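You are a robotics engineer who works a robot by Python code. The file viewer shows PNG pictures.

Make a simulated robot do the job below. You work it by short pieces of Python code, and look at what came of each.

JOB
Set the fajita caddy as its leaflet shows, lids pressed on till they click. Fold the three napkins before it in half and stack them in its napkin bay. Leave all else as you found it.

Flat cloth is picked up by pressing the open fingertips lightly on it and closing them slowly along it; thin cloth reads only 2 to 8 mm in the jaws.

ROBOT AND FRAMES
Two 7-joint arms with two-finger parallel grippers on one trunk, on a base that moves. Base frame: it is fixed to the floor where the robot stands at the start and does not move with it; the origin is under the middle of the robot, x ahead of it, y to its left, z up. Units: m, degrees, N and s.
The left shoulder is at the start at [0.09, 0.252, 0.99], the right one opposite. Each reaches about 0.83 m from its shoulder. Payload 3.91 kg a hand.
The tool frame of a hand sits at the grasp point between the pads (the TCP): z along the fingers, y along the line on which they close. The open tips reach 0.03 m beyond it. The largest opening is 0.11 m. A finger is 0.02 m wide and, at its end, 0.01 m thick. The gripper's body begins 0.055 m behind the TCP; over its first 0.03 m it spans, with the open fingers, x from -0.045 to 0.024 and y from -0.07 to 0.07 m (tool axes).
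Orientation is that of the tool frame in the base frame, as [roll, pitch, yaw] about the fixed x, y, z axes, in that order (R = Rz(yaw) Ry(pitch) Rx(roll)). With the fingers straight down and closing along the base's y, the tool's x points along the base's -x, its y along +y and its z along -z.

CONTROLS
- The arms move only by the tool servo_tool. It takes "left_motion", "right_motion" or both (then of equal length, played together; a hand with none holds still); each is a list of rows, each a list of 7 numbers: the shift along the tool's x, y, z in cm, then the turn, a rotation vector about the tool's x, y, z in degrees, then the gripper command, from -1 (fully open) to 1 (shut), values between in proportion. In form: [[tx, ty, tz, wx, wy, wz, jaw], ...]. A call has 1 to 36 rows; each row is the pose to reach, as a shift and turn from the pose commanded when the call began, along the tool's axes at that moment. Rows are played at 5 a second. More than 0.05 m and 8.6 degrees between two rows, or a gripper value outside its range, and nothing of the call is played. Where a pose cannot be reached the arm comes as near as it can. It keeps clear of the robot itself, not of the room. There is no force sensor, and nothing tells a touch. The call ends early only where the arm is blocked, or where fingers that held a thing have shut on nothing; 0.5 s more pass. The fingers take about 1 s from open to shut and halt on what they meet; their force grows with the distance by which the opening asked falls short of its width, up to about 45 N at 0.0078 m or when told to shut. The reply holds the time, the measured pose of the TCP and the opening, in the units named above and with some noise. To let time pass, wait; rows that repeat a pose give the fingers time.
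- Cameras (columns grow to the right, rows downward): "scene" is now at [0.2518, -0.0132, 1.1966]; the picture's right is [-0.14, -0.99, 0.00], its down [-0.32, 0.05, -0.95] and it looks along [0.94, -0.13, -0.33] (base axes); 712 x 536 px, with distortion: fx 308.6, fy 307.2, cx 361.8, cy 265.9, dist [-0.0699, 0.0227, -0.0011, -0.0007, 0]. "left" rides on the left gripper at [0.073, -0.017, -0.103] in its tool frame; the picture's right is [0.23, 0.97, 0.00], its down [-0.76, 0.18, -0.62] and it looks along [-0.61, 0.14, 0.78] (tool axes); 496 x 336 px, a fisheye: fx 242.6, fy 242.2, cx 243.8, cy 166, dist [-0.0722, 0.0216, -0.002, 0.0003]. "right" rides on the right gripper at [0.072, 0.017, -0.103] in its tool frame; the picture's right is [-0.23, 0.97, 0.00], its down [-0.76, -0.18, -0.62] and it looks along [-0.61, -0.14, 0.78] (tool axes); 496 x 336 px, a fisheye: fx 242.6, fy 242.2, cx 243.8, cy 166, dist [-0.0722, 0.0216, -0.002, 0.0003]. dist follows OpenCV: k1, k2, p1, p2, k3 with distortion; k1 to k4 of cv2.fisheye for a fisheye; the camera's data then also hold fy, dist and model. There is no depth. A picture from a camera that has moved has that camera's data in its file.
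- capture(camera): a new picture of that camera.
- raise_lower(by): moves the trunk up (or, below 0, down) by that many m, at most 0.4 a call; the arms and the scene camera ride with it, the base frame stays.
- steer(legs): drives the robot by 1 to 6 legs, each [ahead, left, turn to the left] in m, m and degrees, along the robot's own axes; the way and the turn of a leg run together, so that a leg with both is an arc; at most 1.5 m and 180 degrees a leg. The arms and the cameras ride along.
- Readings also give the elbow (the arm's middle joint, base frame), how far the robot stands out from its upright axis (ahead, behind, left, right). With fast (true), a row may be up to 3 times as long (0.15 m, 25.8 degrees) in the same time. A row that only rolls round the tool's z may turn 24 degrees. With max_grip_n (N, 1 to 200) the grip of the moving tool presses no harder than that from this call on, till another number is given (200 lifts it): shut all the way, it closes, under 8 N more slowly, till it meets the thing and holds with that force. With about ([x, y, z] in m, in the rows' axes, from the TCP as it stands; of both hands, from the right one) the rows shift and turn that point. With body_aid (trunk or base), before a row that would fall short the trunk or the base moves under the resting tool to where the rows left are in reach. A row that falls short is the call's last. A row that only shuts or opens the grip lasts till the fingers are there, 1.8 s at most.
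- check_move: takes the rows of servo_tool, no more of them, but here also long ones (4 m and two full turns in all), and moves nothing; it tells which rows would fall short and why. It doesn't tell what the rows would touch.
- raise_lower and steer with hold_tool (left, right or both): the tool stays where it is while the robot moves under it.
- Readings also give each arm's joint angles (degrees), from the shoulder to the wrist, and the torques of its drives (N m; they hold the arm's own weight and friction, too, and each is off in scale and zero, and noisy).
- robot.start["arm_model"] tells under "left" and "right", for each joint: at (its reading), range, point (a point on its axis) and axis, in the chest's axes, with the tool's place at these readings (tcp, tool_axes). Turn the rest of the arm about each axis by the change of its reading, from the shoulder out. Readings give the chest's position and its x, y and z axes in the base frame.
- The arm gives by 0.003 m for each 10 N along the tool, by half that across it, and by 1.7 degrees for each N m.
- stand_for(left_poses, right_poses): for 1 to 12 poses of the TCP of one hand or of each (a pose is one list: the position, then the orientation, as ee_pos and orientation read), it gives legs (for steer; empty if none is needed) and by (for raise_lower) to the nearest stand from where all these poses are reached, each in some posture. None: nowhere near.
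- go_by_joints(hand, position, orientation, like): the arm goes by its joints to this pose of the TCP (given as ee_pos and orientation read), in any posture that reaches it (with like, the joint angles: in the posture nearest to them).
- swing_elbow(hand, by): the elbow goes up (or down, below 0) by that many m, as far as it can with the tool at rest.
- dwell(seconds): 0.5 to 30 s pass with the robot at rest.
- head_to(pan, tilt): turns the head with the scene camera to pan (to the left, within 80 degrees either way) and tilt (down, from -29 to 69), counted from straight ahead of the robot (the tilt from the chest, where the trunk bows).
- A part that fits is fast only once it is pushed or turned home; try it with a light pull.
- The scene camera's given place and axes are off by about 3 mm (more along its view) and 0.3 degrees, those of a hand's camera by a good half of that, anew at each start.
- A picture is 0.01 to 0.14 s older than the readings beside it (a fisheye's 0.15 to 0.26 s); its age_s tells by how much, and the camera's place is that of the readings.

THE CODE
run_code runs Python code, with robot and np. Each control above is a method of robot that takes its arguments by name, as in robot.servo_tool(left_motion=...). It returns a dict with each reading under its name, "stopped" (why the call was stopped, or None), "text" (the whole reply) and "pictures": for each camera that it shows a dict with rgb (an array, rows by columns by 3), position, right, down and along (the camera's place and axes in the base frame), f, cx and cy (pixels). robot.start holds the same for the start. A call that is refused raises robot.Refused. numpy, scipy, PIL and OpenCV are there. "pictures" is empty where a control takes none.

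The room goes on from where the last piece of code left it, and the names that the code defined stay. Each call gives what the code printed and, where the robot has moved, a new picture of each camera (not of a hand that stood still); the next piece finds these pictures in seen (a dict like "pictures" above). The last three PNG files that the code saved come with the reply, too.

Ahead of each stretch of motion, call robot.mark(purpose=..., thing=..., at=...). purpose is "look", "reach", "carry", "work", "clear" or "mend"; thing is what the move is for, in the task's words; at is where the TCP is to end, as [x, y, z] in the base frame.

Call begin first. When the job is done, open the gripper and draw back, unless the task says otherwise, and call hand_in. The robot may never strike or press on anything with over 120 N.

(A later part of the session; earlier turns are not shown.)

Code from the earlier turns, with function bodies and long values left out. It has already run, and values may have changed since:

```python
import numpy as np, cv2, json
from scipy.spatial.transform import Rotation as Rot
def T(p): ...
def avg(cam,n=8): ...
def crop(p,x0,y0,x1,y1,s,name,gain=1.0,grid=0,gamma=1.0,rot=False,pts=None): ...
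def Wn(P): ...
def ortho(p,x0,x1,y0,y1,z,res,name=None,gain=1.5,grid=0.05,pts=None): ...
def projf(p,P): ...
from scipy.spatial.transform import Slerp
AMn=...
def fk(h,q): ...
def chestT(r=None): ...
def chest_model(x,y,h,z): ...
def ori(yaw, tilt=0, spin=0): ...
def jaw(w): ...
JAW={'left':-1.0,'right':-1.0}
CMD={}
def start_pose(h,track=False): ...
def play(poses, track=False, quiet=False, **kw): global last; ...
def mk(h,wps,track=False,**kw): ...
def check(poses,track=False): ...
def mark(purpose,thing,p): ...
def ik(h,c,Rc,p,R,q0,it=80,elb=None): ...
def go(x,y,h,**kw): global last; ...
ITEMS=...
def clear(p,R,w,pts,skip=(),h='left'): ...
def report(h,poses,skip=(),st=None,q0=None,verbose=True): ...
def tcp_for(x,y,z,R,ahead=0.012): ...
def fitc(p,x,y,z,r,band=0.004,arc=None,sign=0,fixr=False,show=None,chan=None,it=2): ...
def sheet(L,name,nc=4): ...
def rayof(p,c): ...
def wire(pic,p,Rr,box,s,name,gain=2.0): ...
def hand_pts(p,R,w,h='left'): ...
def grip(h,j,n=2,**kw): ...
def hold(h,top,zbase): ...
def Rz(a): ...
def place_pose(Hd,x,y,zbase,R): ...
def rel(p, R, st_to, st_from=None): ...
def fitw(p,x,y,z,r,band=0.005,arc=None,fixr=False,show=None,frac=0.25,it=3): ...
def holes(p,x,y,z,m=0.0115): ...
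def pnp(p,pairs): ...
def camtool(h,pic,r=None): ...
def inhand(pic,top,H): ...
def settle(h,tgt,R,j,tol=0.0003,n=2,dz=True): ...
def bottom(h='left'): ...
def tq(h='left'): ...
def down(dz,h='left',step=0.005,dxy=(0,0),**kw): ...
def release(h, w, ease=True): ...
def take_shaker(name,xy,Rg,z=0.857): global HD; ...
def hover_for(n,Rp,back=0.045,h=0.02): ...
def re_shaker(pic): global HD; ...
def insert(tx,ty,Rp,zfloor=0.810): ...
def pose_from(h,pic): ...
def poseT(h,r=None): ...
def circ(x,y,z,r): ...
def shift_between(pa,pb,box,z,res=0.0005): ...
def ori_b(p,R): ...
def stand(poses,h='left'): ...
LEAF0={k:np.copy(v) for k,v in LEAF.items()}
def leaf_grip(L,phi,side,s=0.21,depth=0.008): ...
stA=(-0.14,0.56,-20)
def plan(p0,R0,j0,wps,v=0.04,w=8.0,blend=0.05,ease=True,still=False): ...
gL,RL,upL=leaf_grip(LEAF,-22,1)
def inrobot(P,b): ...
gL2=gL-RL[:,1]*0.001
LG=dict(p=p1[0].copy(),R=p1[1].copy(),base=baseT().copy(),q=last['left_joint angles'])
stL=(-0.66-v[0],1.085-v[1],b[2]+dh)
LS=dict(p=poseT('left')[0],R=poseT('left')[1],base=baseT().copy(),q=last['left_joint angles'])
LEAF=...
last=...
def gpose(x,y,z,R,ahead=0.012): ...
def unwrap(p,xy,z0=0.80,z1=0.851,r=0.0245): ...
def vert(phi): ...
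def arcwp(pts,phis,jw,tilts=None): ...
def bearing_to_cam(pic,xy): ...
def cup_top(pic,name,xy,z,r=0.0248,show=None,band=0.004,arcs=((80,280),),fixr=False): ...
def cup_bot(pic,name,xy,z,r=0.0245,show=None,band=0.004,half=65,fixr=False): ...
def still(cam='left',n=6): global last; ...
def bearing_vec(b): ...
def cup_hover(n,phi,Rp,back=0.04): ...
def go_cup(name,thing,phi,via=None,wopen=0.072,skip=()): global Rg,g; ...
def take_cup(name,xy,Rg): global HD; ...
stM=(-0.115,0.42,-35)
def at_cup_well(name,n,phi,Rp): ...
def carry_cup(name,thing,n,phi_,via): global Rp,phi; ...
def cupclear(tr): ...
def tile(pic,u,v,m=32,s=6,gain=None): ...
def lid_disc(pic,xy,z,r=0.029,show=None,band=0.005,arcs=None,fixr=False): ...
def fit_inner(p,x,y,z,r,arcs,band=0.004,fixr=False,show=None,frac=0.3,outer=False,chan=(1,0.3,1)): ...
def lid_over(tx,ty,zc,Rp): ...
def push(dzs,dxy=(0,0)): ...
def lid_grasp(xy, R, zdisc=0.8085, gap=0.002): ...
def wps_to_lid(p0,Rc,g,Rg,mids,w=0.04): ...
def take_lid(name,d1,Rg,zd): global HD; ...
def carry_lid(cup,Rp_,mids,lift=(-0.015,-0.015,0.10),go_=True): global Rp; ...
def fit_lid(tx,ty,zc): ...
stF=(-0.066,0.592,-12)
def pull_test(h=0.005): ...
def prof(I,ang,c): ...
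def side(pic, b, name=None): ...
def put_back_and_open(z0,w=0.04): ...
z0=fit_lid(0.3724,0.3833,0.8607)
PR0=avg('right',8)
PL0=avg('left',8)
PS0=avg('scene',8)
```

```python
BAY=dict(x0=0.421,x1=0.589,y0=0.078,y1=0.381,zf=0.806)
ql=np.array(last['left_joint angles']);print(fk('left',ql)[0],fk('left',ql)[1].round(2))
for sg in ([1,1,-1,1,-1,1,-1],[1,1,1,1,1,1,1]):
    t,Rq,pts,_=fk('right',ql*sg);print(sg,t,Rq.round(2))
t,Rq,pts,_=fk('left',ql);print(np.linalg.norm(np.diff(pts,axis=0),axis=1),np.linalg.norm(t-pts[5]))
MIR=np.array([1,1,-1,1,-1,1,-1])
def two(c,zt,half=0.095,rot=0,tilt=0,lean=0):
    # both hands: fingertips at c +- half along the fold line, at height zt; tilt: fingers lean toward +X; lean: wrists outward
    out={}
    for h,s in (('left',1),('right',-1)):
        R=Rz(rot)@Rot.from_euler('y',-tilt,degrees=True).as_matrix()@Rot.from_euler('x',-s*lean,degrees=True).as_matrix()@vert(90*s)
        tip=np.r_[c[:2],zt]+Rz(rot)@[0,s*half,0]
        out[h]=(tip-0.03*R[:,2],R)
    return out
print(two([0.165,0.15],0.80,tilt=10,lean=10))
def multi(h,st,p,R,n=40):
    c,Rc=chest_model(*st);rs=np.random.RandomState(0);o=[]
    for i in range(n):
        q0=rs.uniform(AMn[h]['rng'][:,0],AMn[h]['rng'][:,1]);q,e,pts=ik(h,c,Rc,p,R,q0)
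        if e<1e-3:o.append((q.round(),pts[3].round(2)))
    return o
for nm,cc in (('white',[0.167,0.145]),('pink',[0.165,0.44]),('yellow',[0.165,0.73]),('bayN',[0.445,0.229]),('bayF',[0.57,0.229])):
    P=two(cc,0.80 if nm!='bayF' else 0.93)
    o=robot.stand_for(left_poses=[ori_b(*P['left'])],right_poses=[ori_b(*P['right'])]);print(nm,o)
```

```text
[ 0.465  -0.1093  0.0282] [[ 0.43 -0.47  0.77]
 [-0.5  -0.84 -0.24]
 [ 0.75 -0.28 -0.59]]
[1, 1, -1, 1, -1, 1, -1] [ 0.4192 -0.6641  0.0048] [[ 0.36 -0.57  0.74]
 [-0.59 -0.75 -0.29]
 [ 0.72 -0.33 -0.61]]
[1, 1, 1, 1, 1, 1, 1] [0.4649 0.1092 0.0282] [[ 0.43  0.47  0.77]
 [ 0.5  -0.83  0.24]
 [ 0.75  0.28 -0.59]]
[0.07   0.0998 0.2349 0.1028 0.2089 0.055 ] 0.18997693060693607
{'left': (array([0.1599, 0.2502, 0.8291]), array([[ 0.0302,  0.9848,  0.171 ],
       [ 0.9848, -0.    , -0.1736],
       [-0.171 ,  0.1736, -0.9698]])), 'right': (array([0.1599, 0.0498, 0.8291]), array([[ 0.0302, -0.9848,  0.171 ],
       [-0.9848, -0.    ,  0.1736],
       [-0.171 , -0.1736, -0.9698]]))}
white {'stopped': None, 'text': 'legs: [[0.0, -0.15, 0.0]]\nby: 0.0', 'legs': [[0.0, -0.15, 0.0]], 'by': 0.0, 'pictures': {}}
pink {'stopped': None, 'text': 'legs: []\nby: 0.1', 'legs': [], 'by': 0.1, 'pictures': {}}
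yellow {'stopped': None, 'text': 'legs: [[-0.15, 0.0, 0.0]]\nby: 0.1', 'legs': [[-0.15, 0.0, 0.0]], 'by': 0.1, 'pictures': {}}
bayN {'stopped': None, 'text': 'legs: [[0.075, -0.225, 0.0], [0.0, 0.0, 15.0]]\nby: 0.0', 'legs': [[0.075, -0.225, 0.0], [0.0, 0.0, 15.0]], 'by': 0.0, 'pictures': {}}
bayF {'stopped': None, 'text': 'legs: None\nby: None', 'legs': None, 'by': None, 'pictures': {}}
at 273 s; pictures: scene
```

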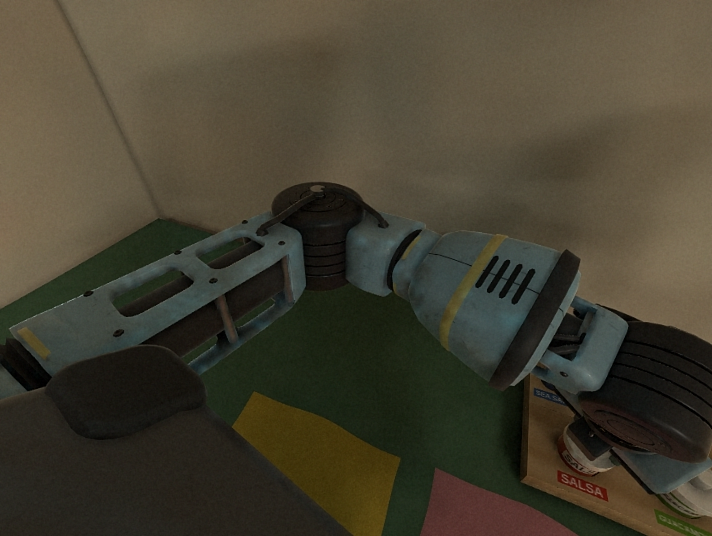

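```python
QN=np.array([95,25,-75,105,60,-80,-40.])
def margin(h,q): 
    r=AMn[h]['rng'];m=np.minimum(q-r[:,0],r[:,1]-q);return m.min(),int(m.argmin())+1
def ikbest(h,st,p,R,q0=QN):
    c,Rc=chest_model(*st);q,e,pts=ik(h,c,Rc,p,R,np.array(q0,float));return q,e,pts
def evalst(st,Ps,verbose=False):
    worst=99
    for h in ('left','right'):
        q=QN
        for P in Ps:
            q,e,pts=ikbest(h,st,*P[h],q);m=margin(h,q);
            if verbose: print(h,P[h][0].round(3),q.round(),round(e,4),m,'elb',pts[3].round(2))
            worst=min(worst,m[0] if e<1e-3 else -e*1000, q[3]-30)
    return worst
lay=[two([0.50,0.229],1.02,tilt=20),two([0.575,0.229],0.92,tilt=20),two([0.45,0.229],0.815,tilt=10)]
wh=[two([0.167,0.145],0.87),two([0.167,0.145],0.80),two([0.22,0.18],0.98,tilt=5)]
res=[]
for z in (1.106,1.18,1.24):
  for x in (-0.08,-0.12,-0.16,-0.2):
    for y in (0.2,0.25,0.3,0.35,0.4):
      if np.hypot(x-0.05,y-0.047)<0.295: continue
      for hd in (0,-10,-20):
        res.append((round(evalst((x,y,hd,z),lay),1),round(evalst((x,y,hd,z),wh),1),x,y,hd,z))
res.sort(key=lambda r:-min(r[:2]));print(*res[:20],sep='\n')
res.sort(key=lambda r:-r[0]);print(*res[:10],sep='\n')
```

```text
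(np.float64(16.3), np.float64(5.4), -0.08, 0.4, -10, 1.24)
(np.float64(18.1), np.float64(4.7), -0.08, 0.35, -10, 1.24)
(np.float64(2.0), np.float64(2.0), -0.08, 0.35, -20, 1.106)
(np.float64(2.5), np.float64(2.0), -0.08, 0.4, -20, 1.106)
(np.float64(8.9), np.float64(2.0), -0.12, 0.3, -10, 1.106)
(np.float64(9.5), np.float64(2.0), -0.12, 0.35, -10, 1.106)
(np.float64(10.9), np.float64(2.0), -0.12, 0.4, -10, 1.106)
(np.float64(14.3), np.float64(2.0), -0.08, 0.35, -10, 1.18)
(np.float64(4.5), np.float64(2.0), -0.08, 0.35, -20, 1.18)
(np.float64(15.1), np.float64(2.0), -0.08, 0.4, -10, 1.18)
(np.float64(5.2), np.float64(2.0), -0.08, 0.4, -20, 1.18)
(np.float64(3.6), np.float64(2.0), -0.12, 0.3, -10, 1.18)
(np.float64(7.8), np.float64(2.0), -0.12, 0.35, -10, 1.18)
(np.float64(8.6), np.float64(2.0), -0.12, 0.4, -10, 1.18)
(np.float64(9.5), np.float64(-6.3), -0.12, 0.3, 0, 1.18)
(np.float64(4.3), np.float64(-6.9), -0.08, 0.35, 0, 1.24)
(np.float64(-9.0), np.float64(2.0), -0.16, 0.3, 0, 1.106)
(np.float64(-11.1), np.float64(2.0), -0.08, 0.4, 0, 1.24)
(np.float64(-15.4), np.float64(2.0), -0.12, 0.3, -20, 1.106)
(np.float64(7.0), np.float64(-16.0), -0.08, 0.4, -10, 1.106)
(np.float64(18.5), np.float64(-34.1), -0.08, 0.35, 0, 1.18)
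(np.float64(18.1), np.float64(4.7), -0.08, 0.35, -10, 1.24)
(np.float64(16.3), np.float64(5.4), -0.08, 0.4, -10, 1.24)
(np.float64(15.1), np.float64(2.0), -0.08, 0.4, -10, 1.18)
(np.float64(14.3), np.float64(2.0), -0.08, 0.35, -10, 1.18)
(np.float64(13.4), np.float64(-34.7), -0.12, 0.3, 0, 1.106)
(np.float64(11.6), np.float64(-47.9), -0.08, 0.4, 0, 1.106)
(np.float64(10.9), np.float64(2.0), -0.12, 0.4, -10, 1.106)
(np.float64(10.6), np.float64(-63.3), -0.08, 0.35, 0, 1.106)
(np.float64(9.5), np.float64(2.0), -0.12, 0.35, -10, 1.106)
at 273 s; pictures: none, as the robot has not moved
```

```python
pk=[two([0.165,0.44],0.87),two([0.165,0.44],0.80),two([0.22,0.40],0.98,tilt=5)]
ye=[two([0.165,0.73],0.87),two([0.165,0.73],0.80),two([0.20,0.70],0.98,tilt=5)]
for st in ((-0.12,0.35,-10,1.18),(-0.12,0.35,-10,1.106),(-0.09,0.36,-10,1.24)):
    print(st)
    for nm,P in (('lay',lay),('wh',wh),('pk',pk)):
        print(nm);evalst(st,P,True)
```

```text
(-0.12, 0.35, -10, 1.18)
lay
left [0.49  0.324 1.048] [104.  16. -73.  78.  63. -97. -23.] 0.0 (np.float64(17.85348221612682), 6) elb [0.3  0.6  1.15]
left [0.565 0.324 0.948] [ 98.   8. -77.  53.  58. -81. -36.] 0.0 (np.float64(31.308274775515628), 2) elb [0.29 0.55 1.12]
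left [0.445 0.324 0.845] [ 86.  16. -79.  77.  58. -85. -21.] 0.0 (np.float64(29.889200109428728), 6) elb [0.28 0.6  1.05]
right [0.49  0.134 1.048] [105.  19. -73.  73.  68. -88. -50.] 0.0001 (np.float64(26.57669678109484), 6) elb [ 0.18 -0.04  1.16]
right [0.565 0.134 0.948] [100.   4. -75.  38.  66. -73. -66.] 0.0 (np.float64(26.942669259052742), 2) elb [0.2  0.04 1.13]
right [0.445 0.134 0.845] [ 88.  20. -80.  72.  64. -79. -49.] 0.0001 (np.float64(36.250381488394794), 6) elb [ 0.16 -0.04  1.06]
wh
left [0.167 0.24  0.9  ] [  81.    3.  -81.  111.   65. -106.   22.] 0.0 (np.float64(9.079777736216187), 6) elb [0.25 0.53 1.02]
left [0.167 0.24  0.83 ] [ 76.   4. -87. 106.  58. -99.  18.] 0.0001 (np.float64(16.425076618119192), 6) elb [0.24 0.54 0.99]
left [0.217 0.275 1.01 ] [  93.    8.  -71.  115.   77. -113.   21.] 0.0 (np.float64(2.0), 6) elb [0.29 0.55 1.09]
right [0.167 0.05  0.9  ] [ 82.  61. -78. 134.  73. -91. -28.] 0.0 (np.float64(9.640923546438472), 4) elb [-0.   -0.21  1.09]
right [0.167 0.05  0.83 ] [ 75.  59. -83. 129.  63. -84. -30.] 0.0001 (np.float64(14.991646736535614), 4) elb [-0.01 -0.2   1.07]
right [0.217 0.085 1.01 ] [  95.   51.  -69.  130.   85. -101.  -23.] 0.0 (np.float64(13.531725768544007), 6) elb [ 0.06 -0.18  1.13]
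pk
left [0.165 0.535 0.9  ] [ 76.  60. -77. 142.  71. -94.  -0.] 0.0366 (np.float64(2.0), 4) elb [0.18 0.83 1.07]
left [0.165 0.535 0.83 ] [ 67.  61. -84. 142.  54. -87.   1.] 0.0073 (np.float64(2.0), 4) elb [0.15 0.84 1.05]
left [0.217 0.495 1.01 ] [  92.   51.  -66.  142.   88. -106.    8.] 0.0089 (np.float64(2.0), 4) elb [0.23 0.79 1.12]
right [0.165 0.345 0.9  ] [  83.    5.  -84.  116.   67. -104.    7.] 0.0001 (np.float64(11.095865893777585), 6) elb [0.17 0.04 1.03]
right [0.165 0.345 0.83 ] [ 78.   7. -91. 111.  59. -97.   3.] 0.0001 (np.float64(18.094374333367114), 6) elb [0.16 0.04 1.  ]
right [0.217 0.305 1.01 ] [  94.    9.  -72.  117.   78. -111.    2.] 0.0001 (np.float64(4.264548412302247), 6) elb [0.19 0.01 1.1 ]
(-0.12, 0.35, -10, 1.106)
lay
left [0.49  0.324 1.048] [ 117.   15.  -68.   80.   67. -105.  -22.] 0.0001 (np.float64(9.512167919535969), 6) elb [0.32 0.59 1.11]
left [0.565 0.324 0.948] [110.  11. -73.  62.  60. -91. -33.] 0.0001 (np.float64(24.26216494465949), 6) elb [0.32 0.57 1.07]
left [0.445 0.324 0.845] [ 97.  19. -75.  87.  62. -95. -16.] 0.0 (np.float64(19.950025224553997), 6) elb [0.3  0.61 1.  ]
right [0.49  0.134 1.048] [117.  19. -68.  75.  71. -97. -49.] 0.0001 (np.float64(17.925944982173633), 6) elb [ 0.2  -0.05  1.12]
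right [0.565 0.134 0.948] [112.   9. -72.  50.  66. -83. -61.] 0.0 (np.float64(31.96934131538662), 2) elb [0.22 0.01 1.08]
right [0.445 0.134 0.845] [ 99.  24. -75.  83.  66. -89. -44.] 0.0001 (np.float64(26.458466234764828), 6) elb [ 0.18 -0.07  1.01]
wh
left [0.167 0.24  0.9  ] [  94.   -1.  -75.  116.   75. -113.   30.] 0.0 (np.float64(2.0), 6) elb [0.28 0.5  0.98]
left [0.167 0.24  0.83 ] [  88.    2.  -82.  114.   66. -107.   26.] 0.0001 (np.float64(8.456787376959113), 6) elb [0.27 0.52 0.94]
left [0.217 0.275 1.01 ] [ 113.    6.  -68.  115.   91. -113.   28.] 0.0 (np.float64(2.0), 6) elb [0.32 0.54 1.09]
right [0.167 0.05  0.9  ] [  94.   62.  -67.  141.   86. -100.  -24.] 0.0 (np.float64(3.321271834342326), 4) elb [ 0.02 -0.22  1.04]
right [0.167 0.05  0.83 ] [ 86.  62. -73. 139.  73. -93. -26.] 0.0 (np.float64(5.433088628003048), 4) elb [ 0.01 -0.21  1.01]
right [0.217 0.085 1.01 ] [ 109.   48.  -60.  131.   98. -110.  -18.] 0.0 (np.float64(4.894758467522621), 6) elb [ 0.09 -0.18  1.08]
pk
left [0.165 0.535 0.9  ] [  92.   57.  -66.  142.   91. -104.    3.] 0.0664 (np.float64(2.0), 4) elb [0.22 0.81 1.03]
left [0.165 0.535 0.83 ] [ 81.  59. -75. 142.  73. -96.   0.] 0.0544 (np.float64(2.0), 4) elb [0.19 0.82 0.99]
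left [0.217 0.495 1.01 ] [ 109.   48.  -57.  142.  106. -112.   15.] 0.0087 (np.float64(2.0), 4) elb [0.26 0.77 1.08]
right [0.165 0.345 0.9  ] [  94.    1.  -76.  121.   77. -113.   14.] 0.0 (np.float64(2.4945303402379153), 6) elb [0.21 0.06 0.98]
right [0.165 0.345 0.83 ] [  89.    4.  -84.  119.   67. -106.   10.] 0.0001 (np.float64(8.726274390829701), 6) elb [0.19 0.05 0.95]
right [0.217 0.305 1.01 ] [ 111.    7.  -67.  117.   91. -113.    9.] 0.0 (np.float64(2.0), 6) elb [0.22 0.02 1.08]
(-0.09, 0.36, -10, 1.24)
lay
left [0.49  0.324 1.048] [ 94.  16. -77.  81.  60. -92. -18.] 0.0 (np.float64(22.543412612740013), 6) elb [0.31 0.61 1.19]
left [0.565 0.324 0.948] [ 88.   7. -80.  52.  56. -76. -33.] 0.0 (np.float64(29.778694495083126), 2) elb [0.3  0.56 1.15]
left [0.445 0.324 0.845] [ 76.  13. -83.  72.  55. -79. -19.] 0.0 (np.float64(35.876792099734786), 2) elb [0.28 0.6  1.09]
right [0.49  0.134 1.048] [ 94.  24. -77.  78.  66. -83. -47.] 0.0 (np.float64(32.209774976735645), 6) elb [ 0.18 -0.05  1.19]
right [0.565 0.134 0.948] [ 89.   8. -79.  42.  65. -68. -64.] 0.0 (np.float64(30.6477059247364), 2) elb [0.21 0.04 1.16]
right [0.445 0.134 0.845] [ 78.  21. -83.  70.  62. -72. -49.] 0.0 (np.float64(43.415568379248356), 6) elb [ 0.16 -0.03  1.1 ]
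wh
left [0.167 0.24  0.9  ] [ 70.   2. -88. 106.  58. -99.  21.] 0.0 (np.float64(15.580474102350848), 6) elb [0.25 0.53 1.06]
left [0.167 0.24  0.83 ] [ 66.   2. -93.  99.  52. -91.  17.] 0.0001 (np.float64(23.50836010345742), 6) elb [0.24 0.54 1.03]
left [0.217 0.275 1.01 ] [  81.    7.  -77.  114.   68. -110.   21.] 0.0 (np.float64(5.4688600303000925), 6) elb [0.29 0.56 1.11]
right [0.167 0.05  0.9  ] [ 72.  63. -85. 132.  64. -82. -30.] 0.0001 (np.float64(12.148758215400619), 4) elb [-0.01 -0.2   1.15]
right [0.167 0.05  0.83 ] [ 66.  60. -90. 124.  55. -75. -31.] 0.0002 (np.float64(20.025956544465885), 4) elb [-0.   -0.19  1.12]
right [0.217 0.085 1.01 ] [ 85.  55. -76. 133.  76. -94. -25.] 0.0002 (np.float64(11.204032121590018), 4) elb [ 0.05 -0.18  1.17]
pk
left [0.165 0.535 0.9  ] [ 65.  57. -87. 142.  55. -88.   5.] 0.0181 (np.float64(2.0), 4) elb [0.18 0.84 1.11]
left [0.165 0.535 0.83 ] [ 58.  57. -92. 137.  43. -82.   4.] 0.0001 (np.float64(7.244772472260763), 4) elb [0.17 0.84 1.09]
left [0.217 0.495 1.01 ] [  80.   48.  -75.  142.   75. -102.   10.] 0.0141 (np.float64(2.0), 4) elb [0.24 0.79 1.15]
right [0.165 0.345 0.9  ] [ 73.   9. -91. 116.  60. -98.   6.] 0.0 (np.float64(17.3742045619978), 6) elb [0.17 0.04 1.06]
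right [0.165 0.345 0.83 ] [ 68.   9. -97. 109.  53. -90.   2.] 0.0001 (np.float64(24.918206674577874), 6) elb [0.15 0.04 1.04]
right [0.217 0.305 1.01 ] [  84.   14.  -80.  121.   71. -104.    3.] 0.0002 (np.float64(10.531244940654474), 6) elb [0.19 0.   1.13]
at 273 s; pictures: none, as the robot has not moved
```

```python
stB=(-0.10,0.33,-8,1.241);stY=(-0.21,0.62,8,1.241);stP=(-0.19,0.42,0,1.241)
qr=np.array(last['right_joint angles'])
for st,Ps in ((stY,ye),(stB,lay),(stP,pk),(stB,wh)):
    print(st);evalst(st,Ps,True);q=qr
    for P in Ps:
        q,e,pts=ikbest('right',st,*P['right'],q);print('   same branch',q.round(),round(e,4),pts[3].round(2))
ortho(PS0,0.0,0.35,0.3,0.9,0.811,0.0005,'a.png',3.0,grid=0.05)
ortho(PL0,0.0,0.35,-0.02,0.35,0.80,0.0004,'b.png',2.2,grid=0.05)
```

```text
(-0.21, 0.62, 8, 1.241)
left [0.165 0.825 0.9  ] [ 77.  38. -84. 111.  67. -87. -26.] 0.0 (np.float64(27.544584259670785), 6) elb [0.01 1.09 1.12]
left [0.165 0.825 0.83 ] [ 71.  36. -88. 103.  61. -80. -29.] 0.0001 (np.float64(34.62787573150895), 6) elb [-0.    1.08  1.09]
left [0.197 0.795 1.01 ] [ 87.  33. -77. 112.  74. -96. -22.] 0.0001 (np.float64(18.600556547565446), 6) elb [0.04 1.07 1.16]
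right [0.165 0.635 0.9  ] [ 75.  20. -84. 106.  63. -93.   1.] 0.0001 (np.float64(21.628439403264125), 6) elb [0.14 0.33 1.09]
right [0.165 0.635 0.83 ] [ 69.  19. -88.  99.  57. -86.  -2.] 0.0001 (np.float64(28.924270115555913), 6) elb [0.13 0.33 1.06]
right [0.197 0.605 1.01 ] [  85.   25.  -76.  113.   71. -102.    1.] 0.0002 (np.float64(13.122746085831935), 6) elb [0.16 0.3  1.14]
   same branch [-64. 145.  56. 123.  83. -52.   6.] 0.1122 [0.15 0.24 1.28]
   same branch [-64. 145.  47. 123.  77. -44.   6.] 0.1464 [0.15 0.24 1.28]
   same branch [-64. 145.  71. 121.  87. -70.   3.] 0.0525 [0.15 0.25 1.29]
(-0.1, 0.33, -8, 1.241)
left [0.49  0.324 1.048] [ 94.  17. -77.  80.  60. -91. -22.] 0.0 (np.float64(24.12056184024162), 6) elb [0.29 0.6  1.19]
left [0.565 0.324 0.948] [ 88.   7. -80.  50.  57. -74. -37.] 0.0001 (np.float64(29.86323835130392), 2) elb [0.28 0.54 1.15]
left [0.445 0.324 0.845] [ 76.  14. -83.  71.  56. -77. -23.] 0.0 (np.float64(37.1001360177294), 2) elb [0.26 0.59 1.09]
right [0.49  0.134 1.048] [ 94.  22. -77.  77.  65. -83. -44.] 0.0 (np.float64(31.71382464521257), 6) elb [ 0.19 -0.06  1.19]
right [0.565 0.134 0.948] [ 89.   6. -79.  40.  64. -67. -62.] 0.0001 (np.float64(28.659733556725296), 2) elb [0.21 0.03 1.16]
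right [0.445 0.134 0.845] [ 78.  19. -83.  68.  61. -72. -47.] 0.0 (np.float64(42.26510413085926), 2) elb [ 0.17 -0.04  1.1 ]
   same branch [-64. 145.  71.  94.  83. -59. -36.] 0.0683 [ 0.15 -0.13  1.29]
   same branch [-64. 145.  58.  90.  82. -42. -38.] 0.1445 [ 0.15 -0.13  1.28]
   same branch [-64. 145.  47. 100.  83. -38. -30.] 0.1308 [ 0.15 -0.13  1.28]
(-0.19, 0.42, 0, 1.241)
left [0.165 0.535 0.9  ] [ 74.  34. -85. 117.  64. -91.  -9.] 0.0 (np.float64(24.1530653258326), 6) elb [0.09 0.83 1.1 ]
left [0.165 0.535 0.83 ] [ 69.  33. -89. 110.  57. -84. -11.] 0.0001 (np.float64(31.272921408239426), 6) elb [0.08 0.83 1.07]
left [0.217 0.495 1.01 ] [  86.   26.  -77.  112.   72. -100.   -8.] 0.0002 (np.float64(15.124643017193762), 6) elb [0.13 0.79 1.15]
right [0.165 0.345 0.9  ] [ 75.  27. -85. 113.  64. -92.  -6.] 0.0 (np.float64(22.7850279763269), 6) elb [0.11 0.04 1.09]
right [0.165 0.345 0.83 ] [ 69.  26. -89. 106.  57. -85.  -9.] 0.0001 (np.float64(29.933279426164077), 6) elb [0.09 0.05 1.06]
right [0.217 0.305 1.01 ] [ 86.  33. -77. 116.  73. -98. -11.] 0.0001 (np.float64(16.522381029402908), 6) elb [0.12 0.01 1.16]
   same branch [-64. 145.  53. 125.  81. -53.  -1.] 0.0811 [ 0.12 -0.    1.28]
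   same branch [-64. 145.  44. 124.  75. -44.   0.] 0.1172 [ 0.12 -0.01  1.28]
   same branch [-64. 145.  69. 118.  88. -71.  -8.] 0.0169 [0.12 0.   1.29]
(-0.1, 0.33, -8, 1.241)
left [0.167 0.24  0.9  ] [ 71.   5. -88. 109.  59. -99.  19.] 0.0 (np.float64(16.041973733302385), 6) elb [0.24 0.54 1.06]
left [0.167 0.24  0.83 ] [ 66.   6. -93. 102.  52. -91.  15.] 0.0001 (np.float64(23.87818254112169), 6) elb [0.22 0.54 1.03]
left [0.217 0.275 1.01 ] [  81.   10.  -77.  117.   69. -108.   18.] 0.0 (np.float64(6.592378606180063), 6) elb [0.27 0.56 1.12]
right [0.167 0.05  0.9  ] [ 72.  60. -86. 132.  63. -84. -24.] 0.0 (np.float64(11.677190330413055), 4) elb [ 0.02 -0.22  1.14]
right [0.167 0.05  0.83 ] [ 65.  57. -90. 124.  54. -77. -26.] 0.0002 (np.float64(19.625282903280095), 4) elb [ 0.02 -0.2   1.11]
right [0.217 0.085 1.01 ] [ 84.  52. -77. 133.  76. -95. -20.] 0.0002 (np.float64(11.37794893797107), 4) elb [ 0.07 -0.19  1.17]
   same branch [-54. 141.  29. 132.  70. -44.  -6.] 0.0 [ 0.12 -0.15  1.32]
   same branch [-64. 145.  27. 125.  60. -39.   0.] 0.0076 [ 0.14 -0.14  1.27]
   same branch [-38. 145.  37. 133.  91. -48. -14.] 0.0001 [ 0.1  -0.13  1.4 ]
at 273 s; pictures: a.png, b.png
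```

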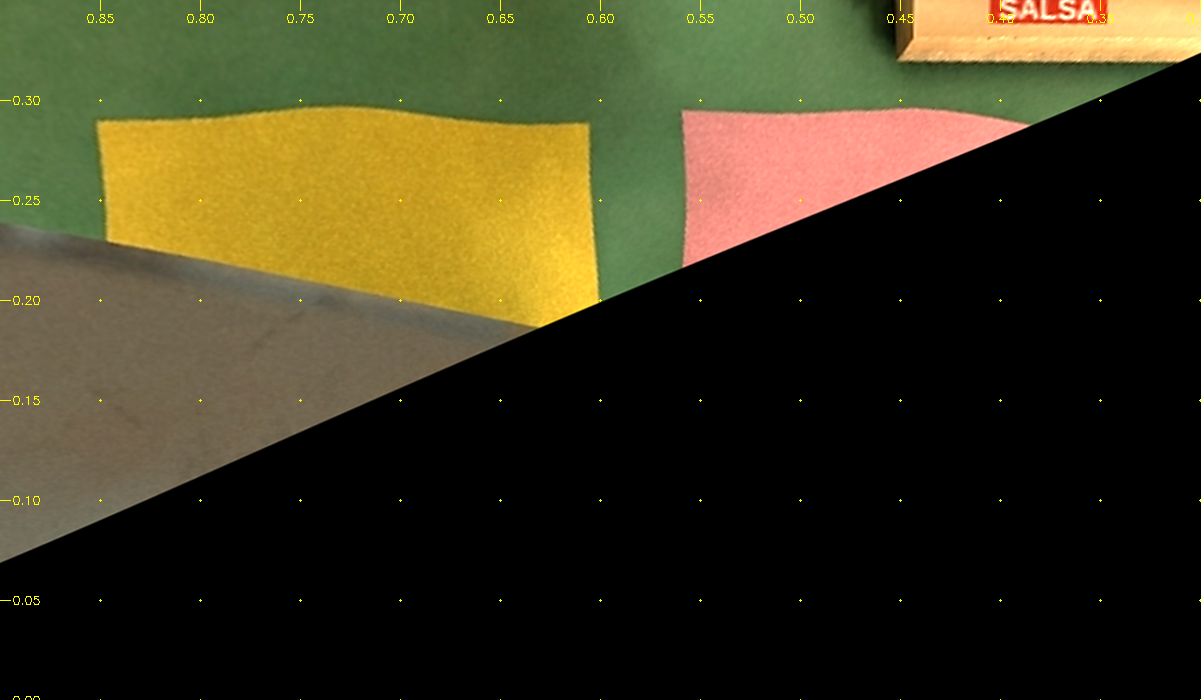

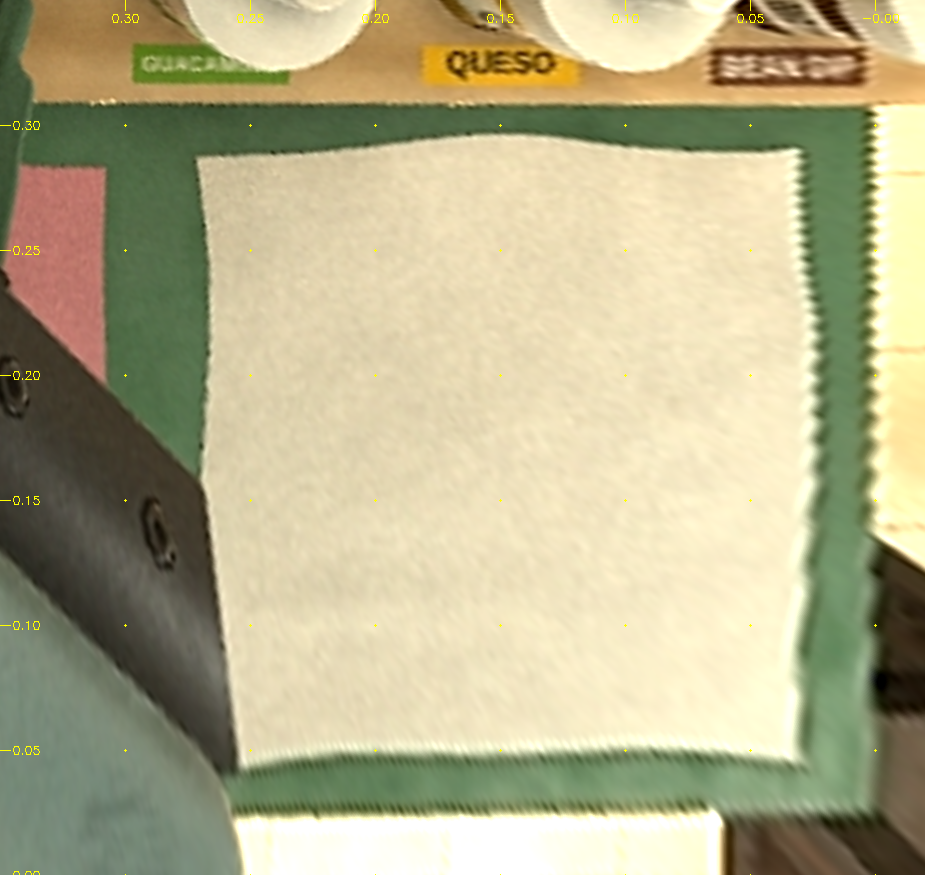

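```python
p,_=poseT('left');mark('clear','lid',p+[0,0,0.135])
last=robot.raise_lower(by=1.241-last['chest position'][2]);CMD.clear()
print(last['stopped'],last['chest position'],poseT('left')[0],poseT('right')[0],last['left_joint angles'],last['right_joint angles'])
HV=two([0.165,0.73],0.92)
mark('reach','yellow napkin',HV['left'][0]);go(*stY[:3])
print(poseT('left')[0],poseT('right')[0])
```

```text
None [1.0401, -0.695, 1.2473] [0.3697 0.3857 1.0298] [0.3073 0.1572 1.2727] [94.3, 3.2, -88.8, 89.3, 61.6, -75.4, -124.8] [-18.0, 139.2, 35.6, 88.8, 131.2, -86.7, 24.7]
base [-0.2093  0.6209  8.5   ] None t 276.7 [0.52, 0.28, 0.32, 0.54]
[0.2731 0.5818 1.0324] [0.2939 0.3463 1.2757]
at 277 s; pictures: scene, right, left
```

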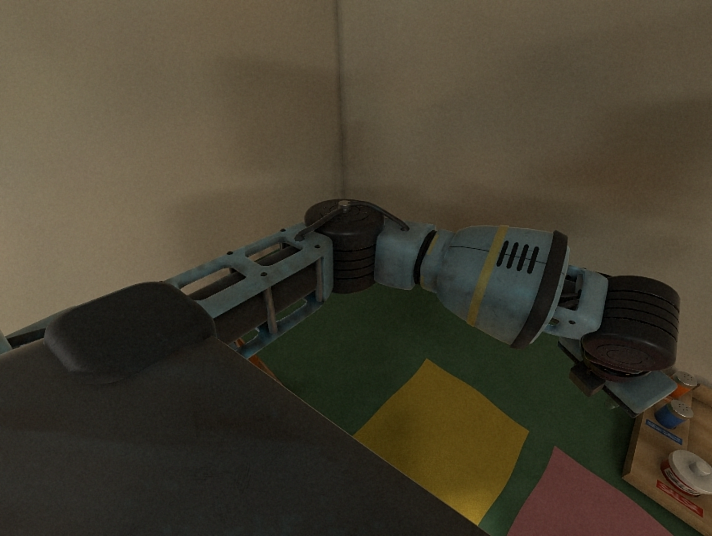

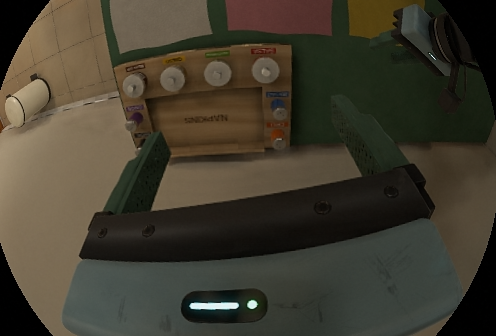

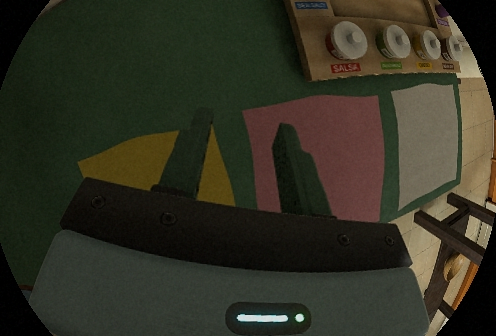

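```python
mark('look','yellow napkin',poseT('left')[0]);last=robot.head_to(pan=-5,tilt=50);CMD.clear()
SN0=avg('scene',8)
HV=two([0.168,0.727],0.93)
p,Rr=poseT('left')
tr=mk('left',[(np.array([0.25,0.76,1.02]),ori(35,10,-180),jaw(.04)),(*HV['left'],jaw(.04))],v=0.04,blend=0.04)
report('left',tr);ck=check({'left':tr});print(ck)
if ck.startswith('every'):
    mark('reach','yellow napkin',HV['left'][0]);play({'left':tr})
ortho(SN0,0.0,0.35,0.0,0.9,0.811,0.00075,'a.png',2.5,grid=0.05)
```

```text
{'leafH': (0.592, 15), 'leafA': (0.3, 15), 'wall': (0.313, 1), 'item': (0.214, 0, 'red')} ikerr 0.0001 q [ 78.  37. -77. 112.  71. -95. -26.] elb [0.006 1.084 1.133]
every row is in reach
left n 16 at [0.1691 0.8217 0.9603] err [ 1.1 -0.3  0.3] rot 0.1 w 0.0398 q [77.3, 36.6, -77.0, 111.8, 71.0, -95.3, -26.4] elb [0.0054 1.0842 1.1321] chest z 1.2474
at 282 s; pictures: scene, left, a.png
```

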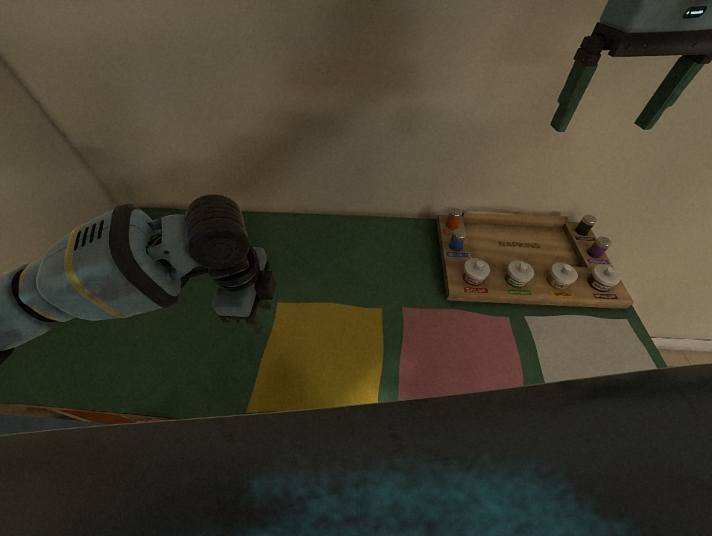

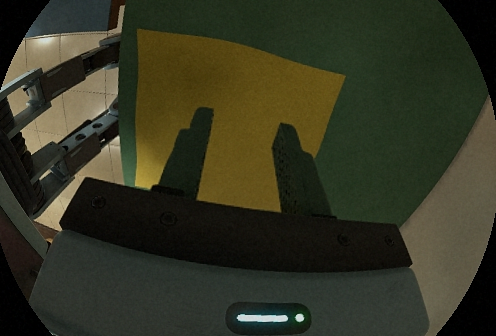

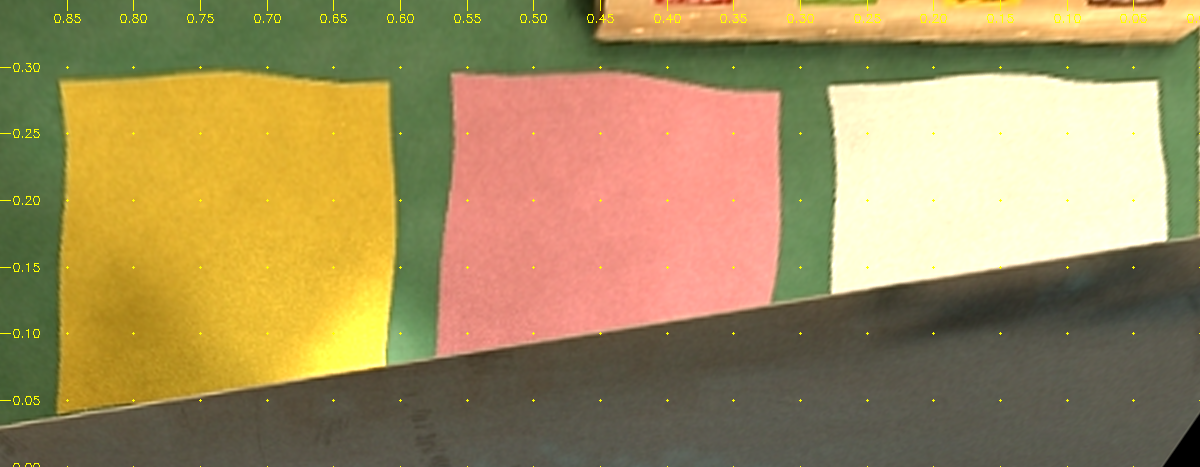

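```python
LY0=still('left',8)
c,Rc=chestT();q0=np.array(last['right_joint angles'])
pR=np.array([0.175,0.60,1.02]);RR=HV['right'][1]
q1,e,_=ik('right',c,Rc,pR,RR,QN);print(q0,q1.round(),e)
for f in np.linspace(0,1,11):
    t,Rq,pts,_=fk('right',q0+(q1-q0)*f);print(round(f,1),(c+Rc@t).round(2),(Rc@Rq)[:,2].round(2),'elb',(c+Rc@pts[3]).round(2),'wr',(c+Rc@pts[5]).round(2))
ortho(LY0,0.0,0.35,0.55,0.9,0.801,0.0005,'a.png',2.5,grid=0.05)
```

```text
[-17.9 139.1  35.7  88.6 131.4 -87.   24.6] [  84.   27.  -76.  114.   77. -102.    3.] 2.641169038335413e-05
0.0 [0.3  0.35 1.27] [-0.  0. -1.] elb [0.03 0.19 1.46] wr [0.3  0.35 1.46]
0.1 [0.27 0.24 1.26] [ 0.02  0.02 -1.  ] elb [-0.02  0.14  1.44] wr [0.27 0.24 1.45]
0.2 [0.24 0.17 1.22] [-0.    0.08 -1.  ] elb [-0.06  0.09  1.39] wr [0.24 0.16 1.41]
0.3 [0.22 0.14 1.16] [-0.04  0.16 -0.99] elb [-0.08  0.06  1.33] wr [0.23 0.11 1.35]
0.4 [0.21 0.16 1.1 ] [-0.1   0.25 -0.96] elb [-0.08  0.05  1.27] wr [0.22 0.11 1.28]
0.5 [0.2  0.2  1.04] [-0.16  0.31 -0.93] elb [-0.06  0.06  1.21] wr [0.24 0.14 1.22]
0.6 [0.21 0.28 1.  ] [-0.23  0.33 -0.91] elb [-0.02  0.08  1.15] wr [0.25 0.21 1.17]
0.7 [0.22 0.36 0.98] [-0.27  0.3  -0.92] elb [0.02 0.12 1.12] wr [0.27 0.31 1.16]
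0.8 [0.21 0.45 0.99] [-0.25  0.22 -0.94] elb [0.08 0.17 1.11] wr [0.26 0.41 1.17]
0.9 [0.2  0.53 1.  ] [-0.17  0.11 -0.98] elb [0.12 0.23 1.12] wr [0.23 0.51 1.19]
1.0 [0.17 0.6  1.02] [ 0. -0. -1.] elb [0.16 0.3  1.15] wr [0.17 0.6  1.21]
at 282 s; pictures: scene, a.png
```

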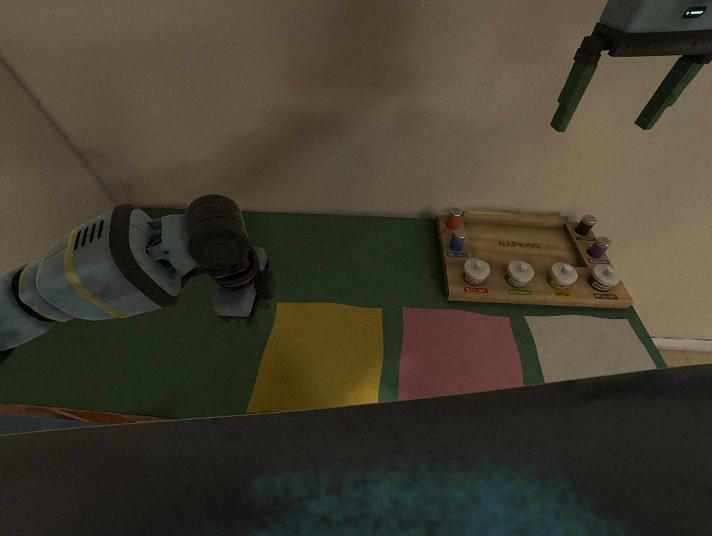

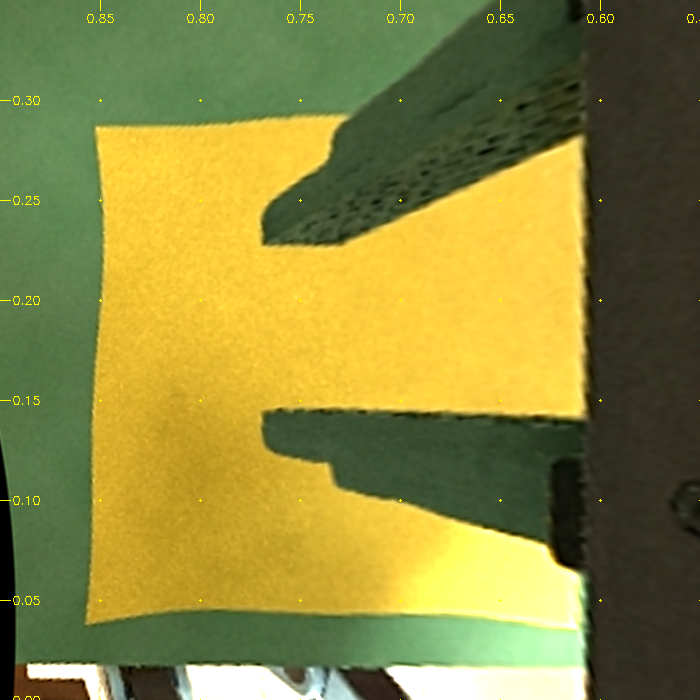

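```python
o=ori_b(pR,RR);mark('reach','yellow napkin',pR)
try:
    last=robot.go_by_joints(hand='right',position=o[:3],orientation=o[3:],like=[float(x) for x in q1]);CMD.clear()
    print(last['stopped'],last['time_s'],last['right_joint angles'],poseT('right'))
except robot.Refused as e: print('refused',e)
print(JAW)
```

```text
None 287.2 [85.5, 26.9, -78.1, 114.0, 78.6, -99.9, 3.0] (array([0.1741, 0.5995, 1.0212]), array([[ 0.0046, -1.    ,  0.0008],
       [-1.    , -0.0046, -0.0033],
       [ 0.0033, -0.0008, -1.    ]]))
{'left': 0.2727272727272727, 'right': -1.0}
at 287 s; pictures: scene, right
```

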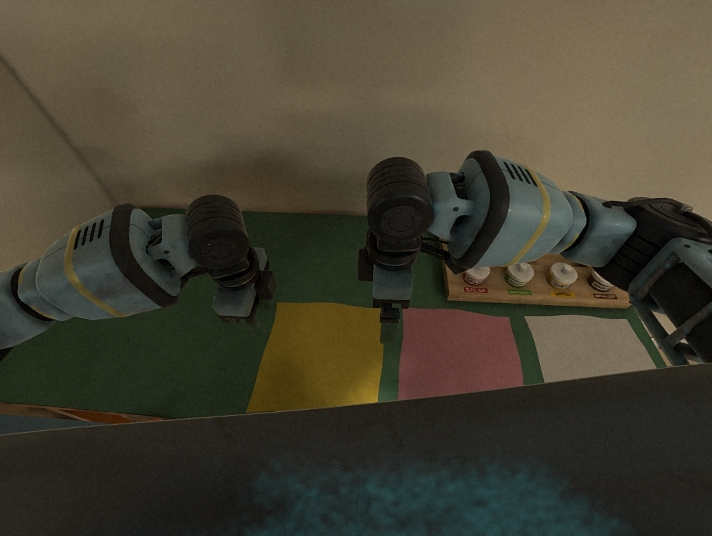

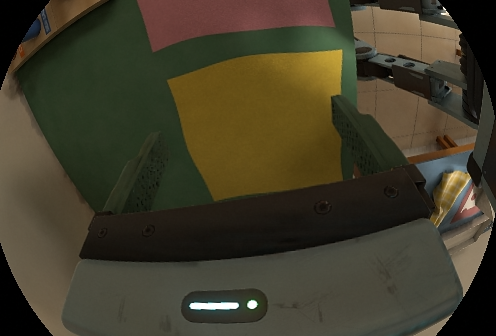

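```python
RY0=still('right',8)
def edge_along(pic,a,b,z,w,n=200,band=0.0015,sign=1):
    # strongest step of colour w on the way from a (inside) to b (outside)
    a=np.array(a,float);b=np.array(b,float);d=(b-a)/np.linalg.norm(b-a);nn=np.array([-d[1],d[0]])
    t=np.linspace(0,1,n);v=0
    im=(pic.get('rgbf',pic['rgb']).astype(np.float32)@np.array(w,np.float32))
    for o in np.linspace(-band,band,5):
        P=a+np.outer(t,b-a)+o*nn;uv=projf(pic,Wn(np.c_[P,np.full(n,z)])).astype(np.float32)
        v=v+cv2.remap(im,uv[:,0:1],uv[:,1:2],cv2.INTER_LINEAR).ravel()/5
    lo=np.median(v[-n//5:]);hi=np.median(v[:n//5]);m=(lo+hi)/2
    k=np.clip((v-lo)/(hi-lo+1e-9),0,1);k=(k>0.5).mean()
    return a+(b-a)*k,round(float(hi-lo),1)
WC=[1,-0.6,0]
def nap_edges(pic,cx,cy,ys,side,z=0.801):
    o={}
    for y in ys:
        f,c1=edge_along(pic,(cx+0.105,y),(cx+0.137,y),z,WC);n,c2=edge_along(pic,(cx-0.108,y),(cx-0.138,y),z,WC)
        print('Y %.3f far %.4f near %.4f mid %.4f len %.4f'%(y,f[0],n[0],(f[0]+n[0])/2,f[0]-n[0]),c1,c2);o[y]=(f[0]+n[0])/2
    for x in (cx-0.1,cx,cx+0.1):
        e,c1=edge_along(pic,(x,cy+side*0.104),(x,cy+side*0.14),z,WC);print('  side at X %.3f: %.4f'%(x,e[1]),c1)
    return o
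print('left');nap_edges(LY0,0.166,0.73,[0.84,0.82,0.79,0.76],1)
print('right');nap_edges(RY0,0.166,0.73,[0.62,0.635,0.66,0.70,0.73,0.76,0.79],-1)
ortho(RY0,0.0,0.35,0.5,0.9,0.801,0.0005,'a.png',2.5,grid=0.05)
```

```text
left
Y 0.840 far 0.2870 near 0.0409 mid 0.1640 len 0.2461 44.7 37.2
Y 0.820 far 0.2872 near 0.0439 mid 0.1655 len 0.2433 47.3 34.9
Y 0.790 far 0.2883 near 0.0456 mid 0.1669 len 0.2427 46.1 34.2
Y 0.760 far 0.2912 near 0.0442 mid 0.1677 len 0.2470 46.4 36.0
  side at X 0.066: 0.8551 35.5
  side at X 0.166: 0.8527 42.0
  side at X 0.266: 0.8504 44.9
right
Y 0.620 far 0.2872 near 0.0361 mid 0.1616 len 0.2511 42.8 69.2
Y 0.635 far 0.2873 near 0.0384 mid 0.1628 len 0.2490 41.1 68.5
Y 0.660 far 0.2897 near 0.0417 mid 0.1657 len 0.2481 40.9 64.2
Y 0.700 far 0.2955 near 0.0450 mid 0.1702 len 0.2505 40.9 -4.0
Y 0.730 far 0.2969 near 0.0535 mid 0.1752 len 0.2434 36.5 11.9
Y 0.760 far 0.2953 near 0.0436 mid 0.1695 len 0.2517 41.2 31.4
Y 0.790 far 0.2924 near 0.0450 mid 0.1687 len 0.2475 39.7 30.3
  side at X 0.066: 0.6044 69.8
  side at X 0.166: 0.5949 31.2
  side at X 0.266: 0.5981 42.2
at 288 s; pictures: scene, a.png
```

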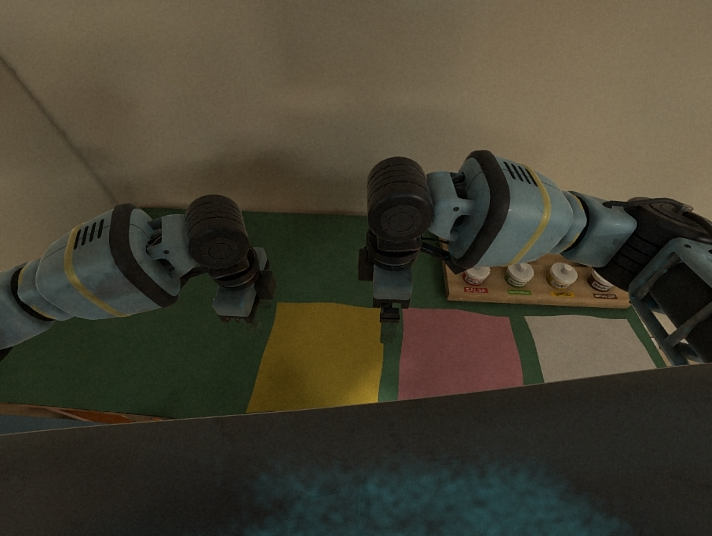

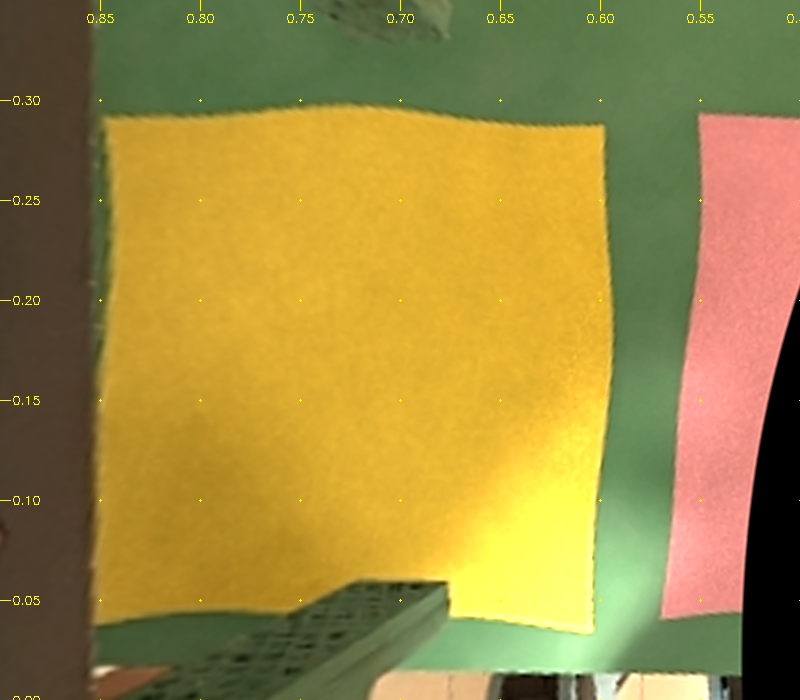

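```python
def both(wl,wr,track=False,**kw):
    # time-matched paths of both hands
    a=mk('left',wl,track=track,**kw);b=mk('right',wr,track=track,**kw);n=max(len(a),len(b))
    def rs(h,v):
        if len(v)==n: return v
        p0,R0=start_pose(h,track);V=[(p0,R0,JAW[h])]+v;t=np.linspace(0,1,len(V));tt=np.linspace(0,1,n+1)[1:]
        sl=Slerp(t,Rot.from_matrix([x[1] for x in V]));P=np.array([x[0] for x in V])
        return [(np.array([np.interp(s,t,P[:,k]) for k in range(3)]),sl(s).as_matrix(),float(np.interp(s,t,[x[2] for x in V]))) for s in tt]
    return {'left':rs('left',a),'right':rs('right',b)}
RV={'left':vert(90),'right':vert(-90)}
G={'left':np.array([0.166,0.825]),'right':np.array([0.1655,0.625])}
ZC={'left':0.801,'right':0.807}
tr=both([(np.r_[G['left'],ZC['left']+0.045],RV['left'],jaw(.04))],[(np.r_[G['right'],0.93],RV['right'],jaw(.04)),(np.r_[G['right'],ZC['right']+0.045],RV['right'],jaw(.04))],v=0.035)
ck=check(tr);print(ck)
if ck.startswith('every'):
    mark('reach','yellow napkin',np.r_[G['left'],0.83]);play(tr)
    LY1=still('left',6);RY1=avg('right',6)
    crop(LY1,0,0,496,250,2,'a.png',2);crop(RY1,0,0,496,250,2,'b.png',2)
```

```text
every row is in reach
left n 6 at [0.1657 0.8246 0.8466] err [-0.3 -0.4  0.6] rot 0.2 w 0.0398 q [67.9, 35.1, -83.3, 103.1, 60.1, -83.7, -30.7] elb [-0.0122  1.0735  1.0851] chest z 1.2473
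right n 6 at [0.1658 0.6254 0.8513] err [ 0.3  0.4 -0.7] rot 0.5 w 0.0401 q [71.8, 21.7, -90.1, 100.9, 60.8, -84.3, -0.4] elb [0.1368 0.3209 1.084 ] chest z 1.2473
at 290 s; pictures: scene, right, left, a.png, b.png
```

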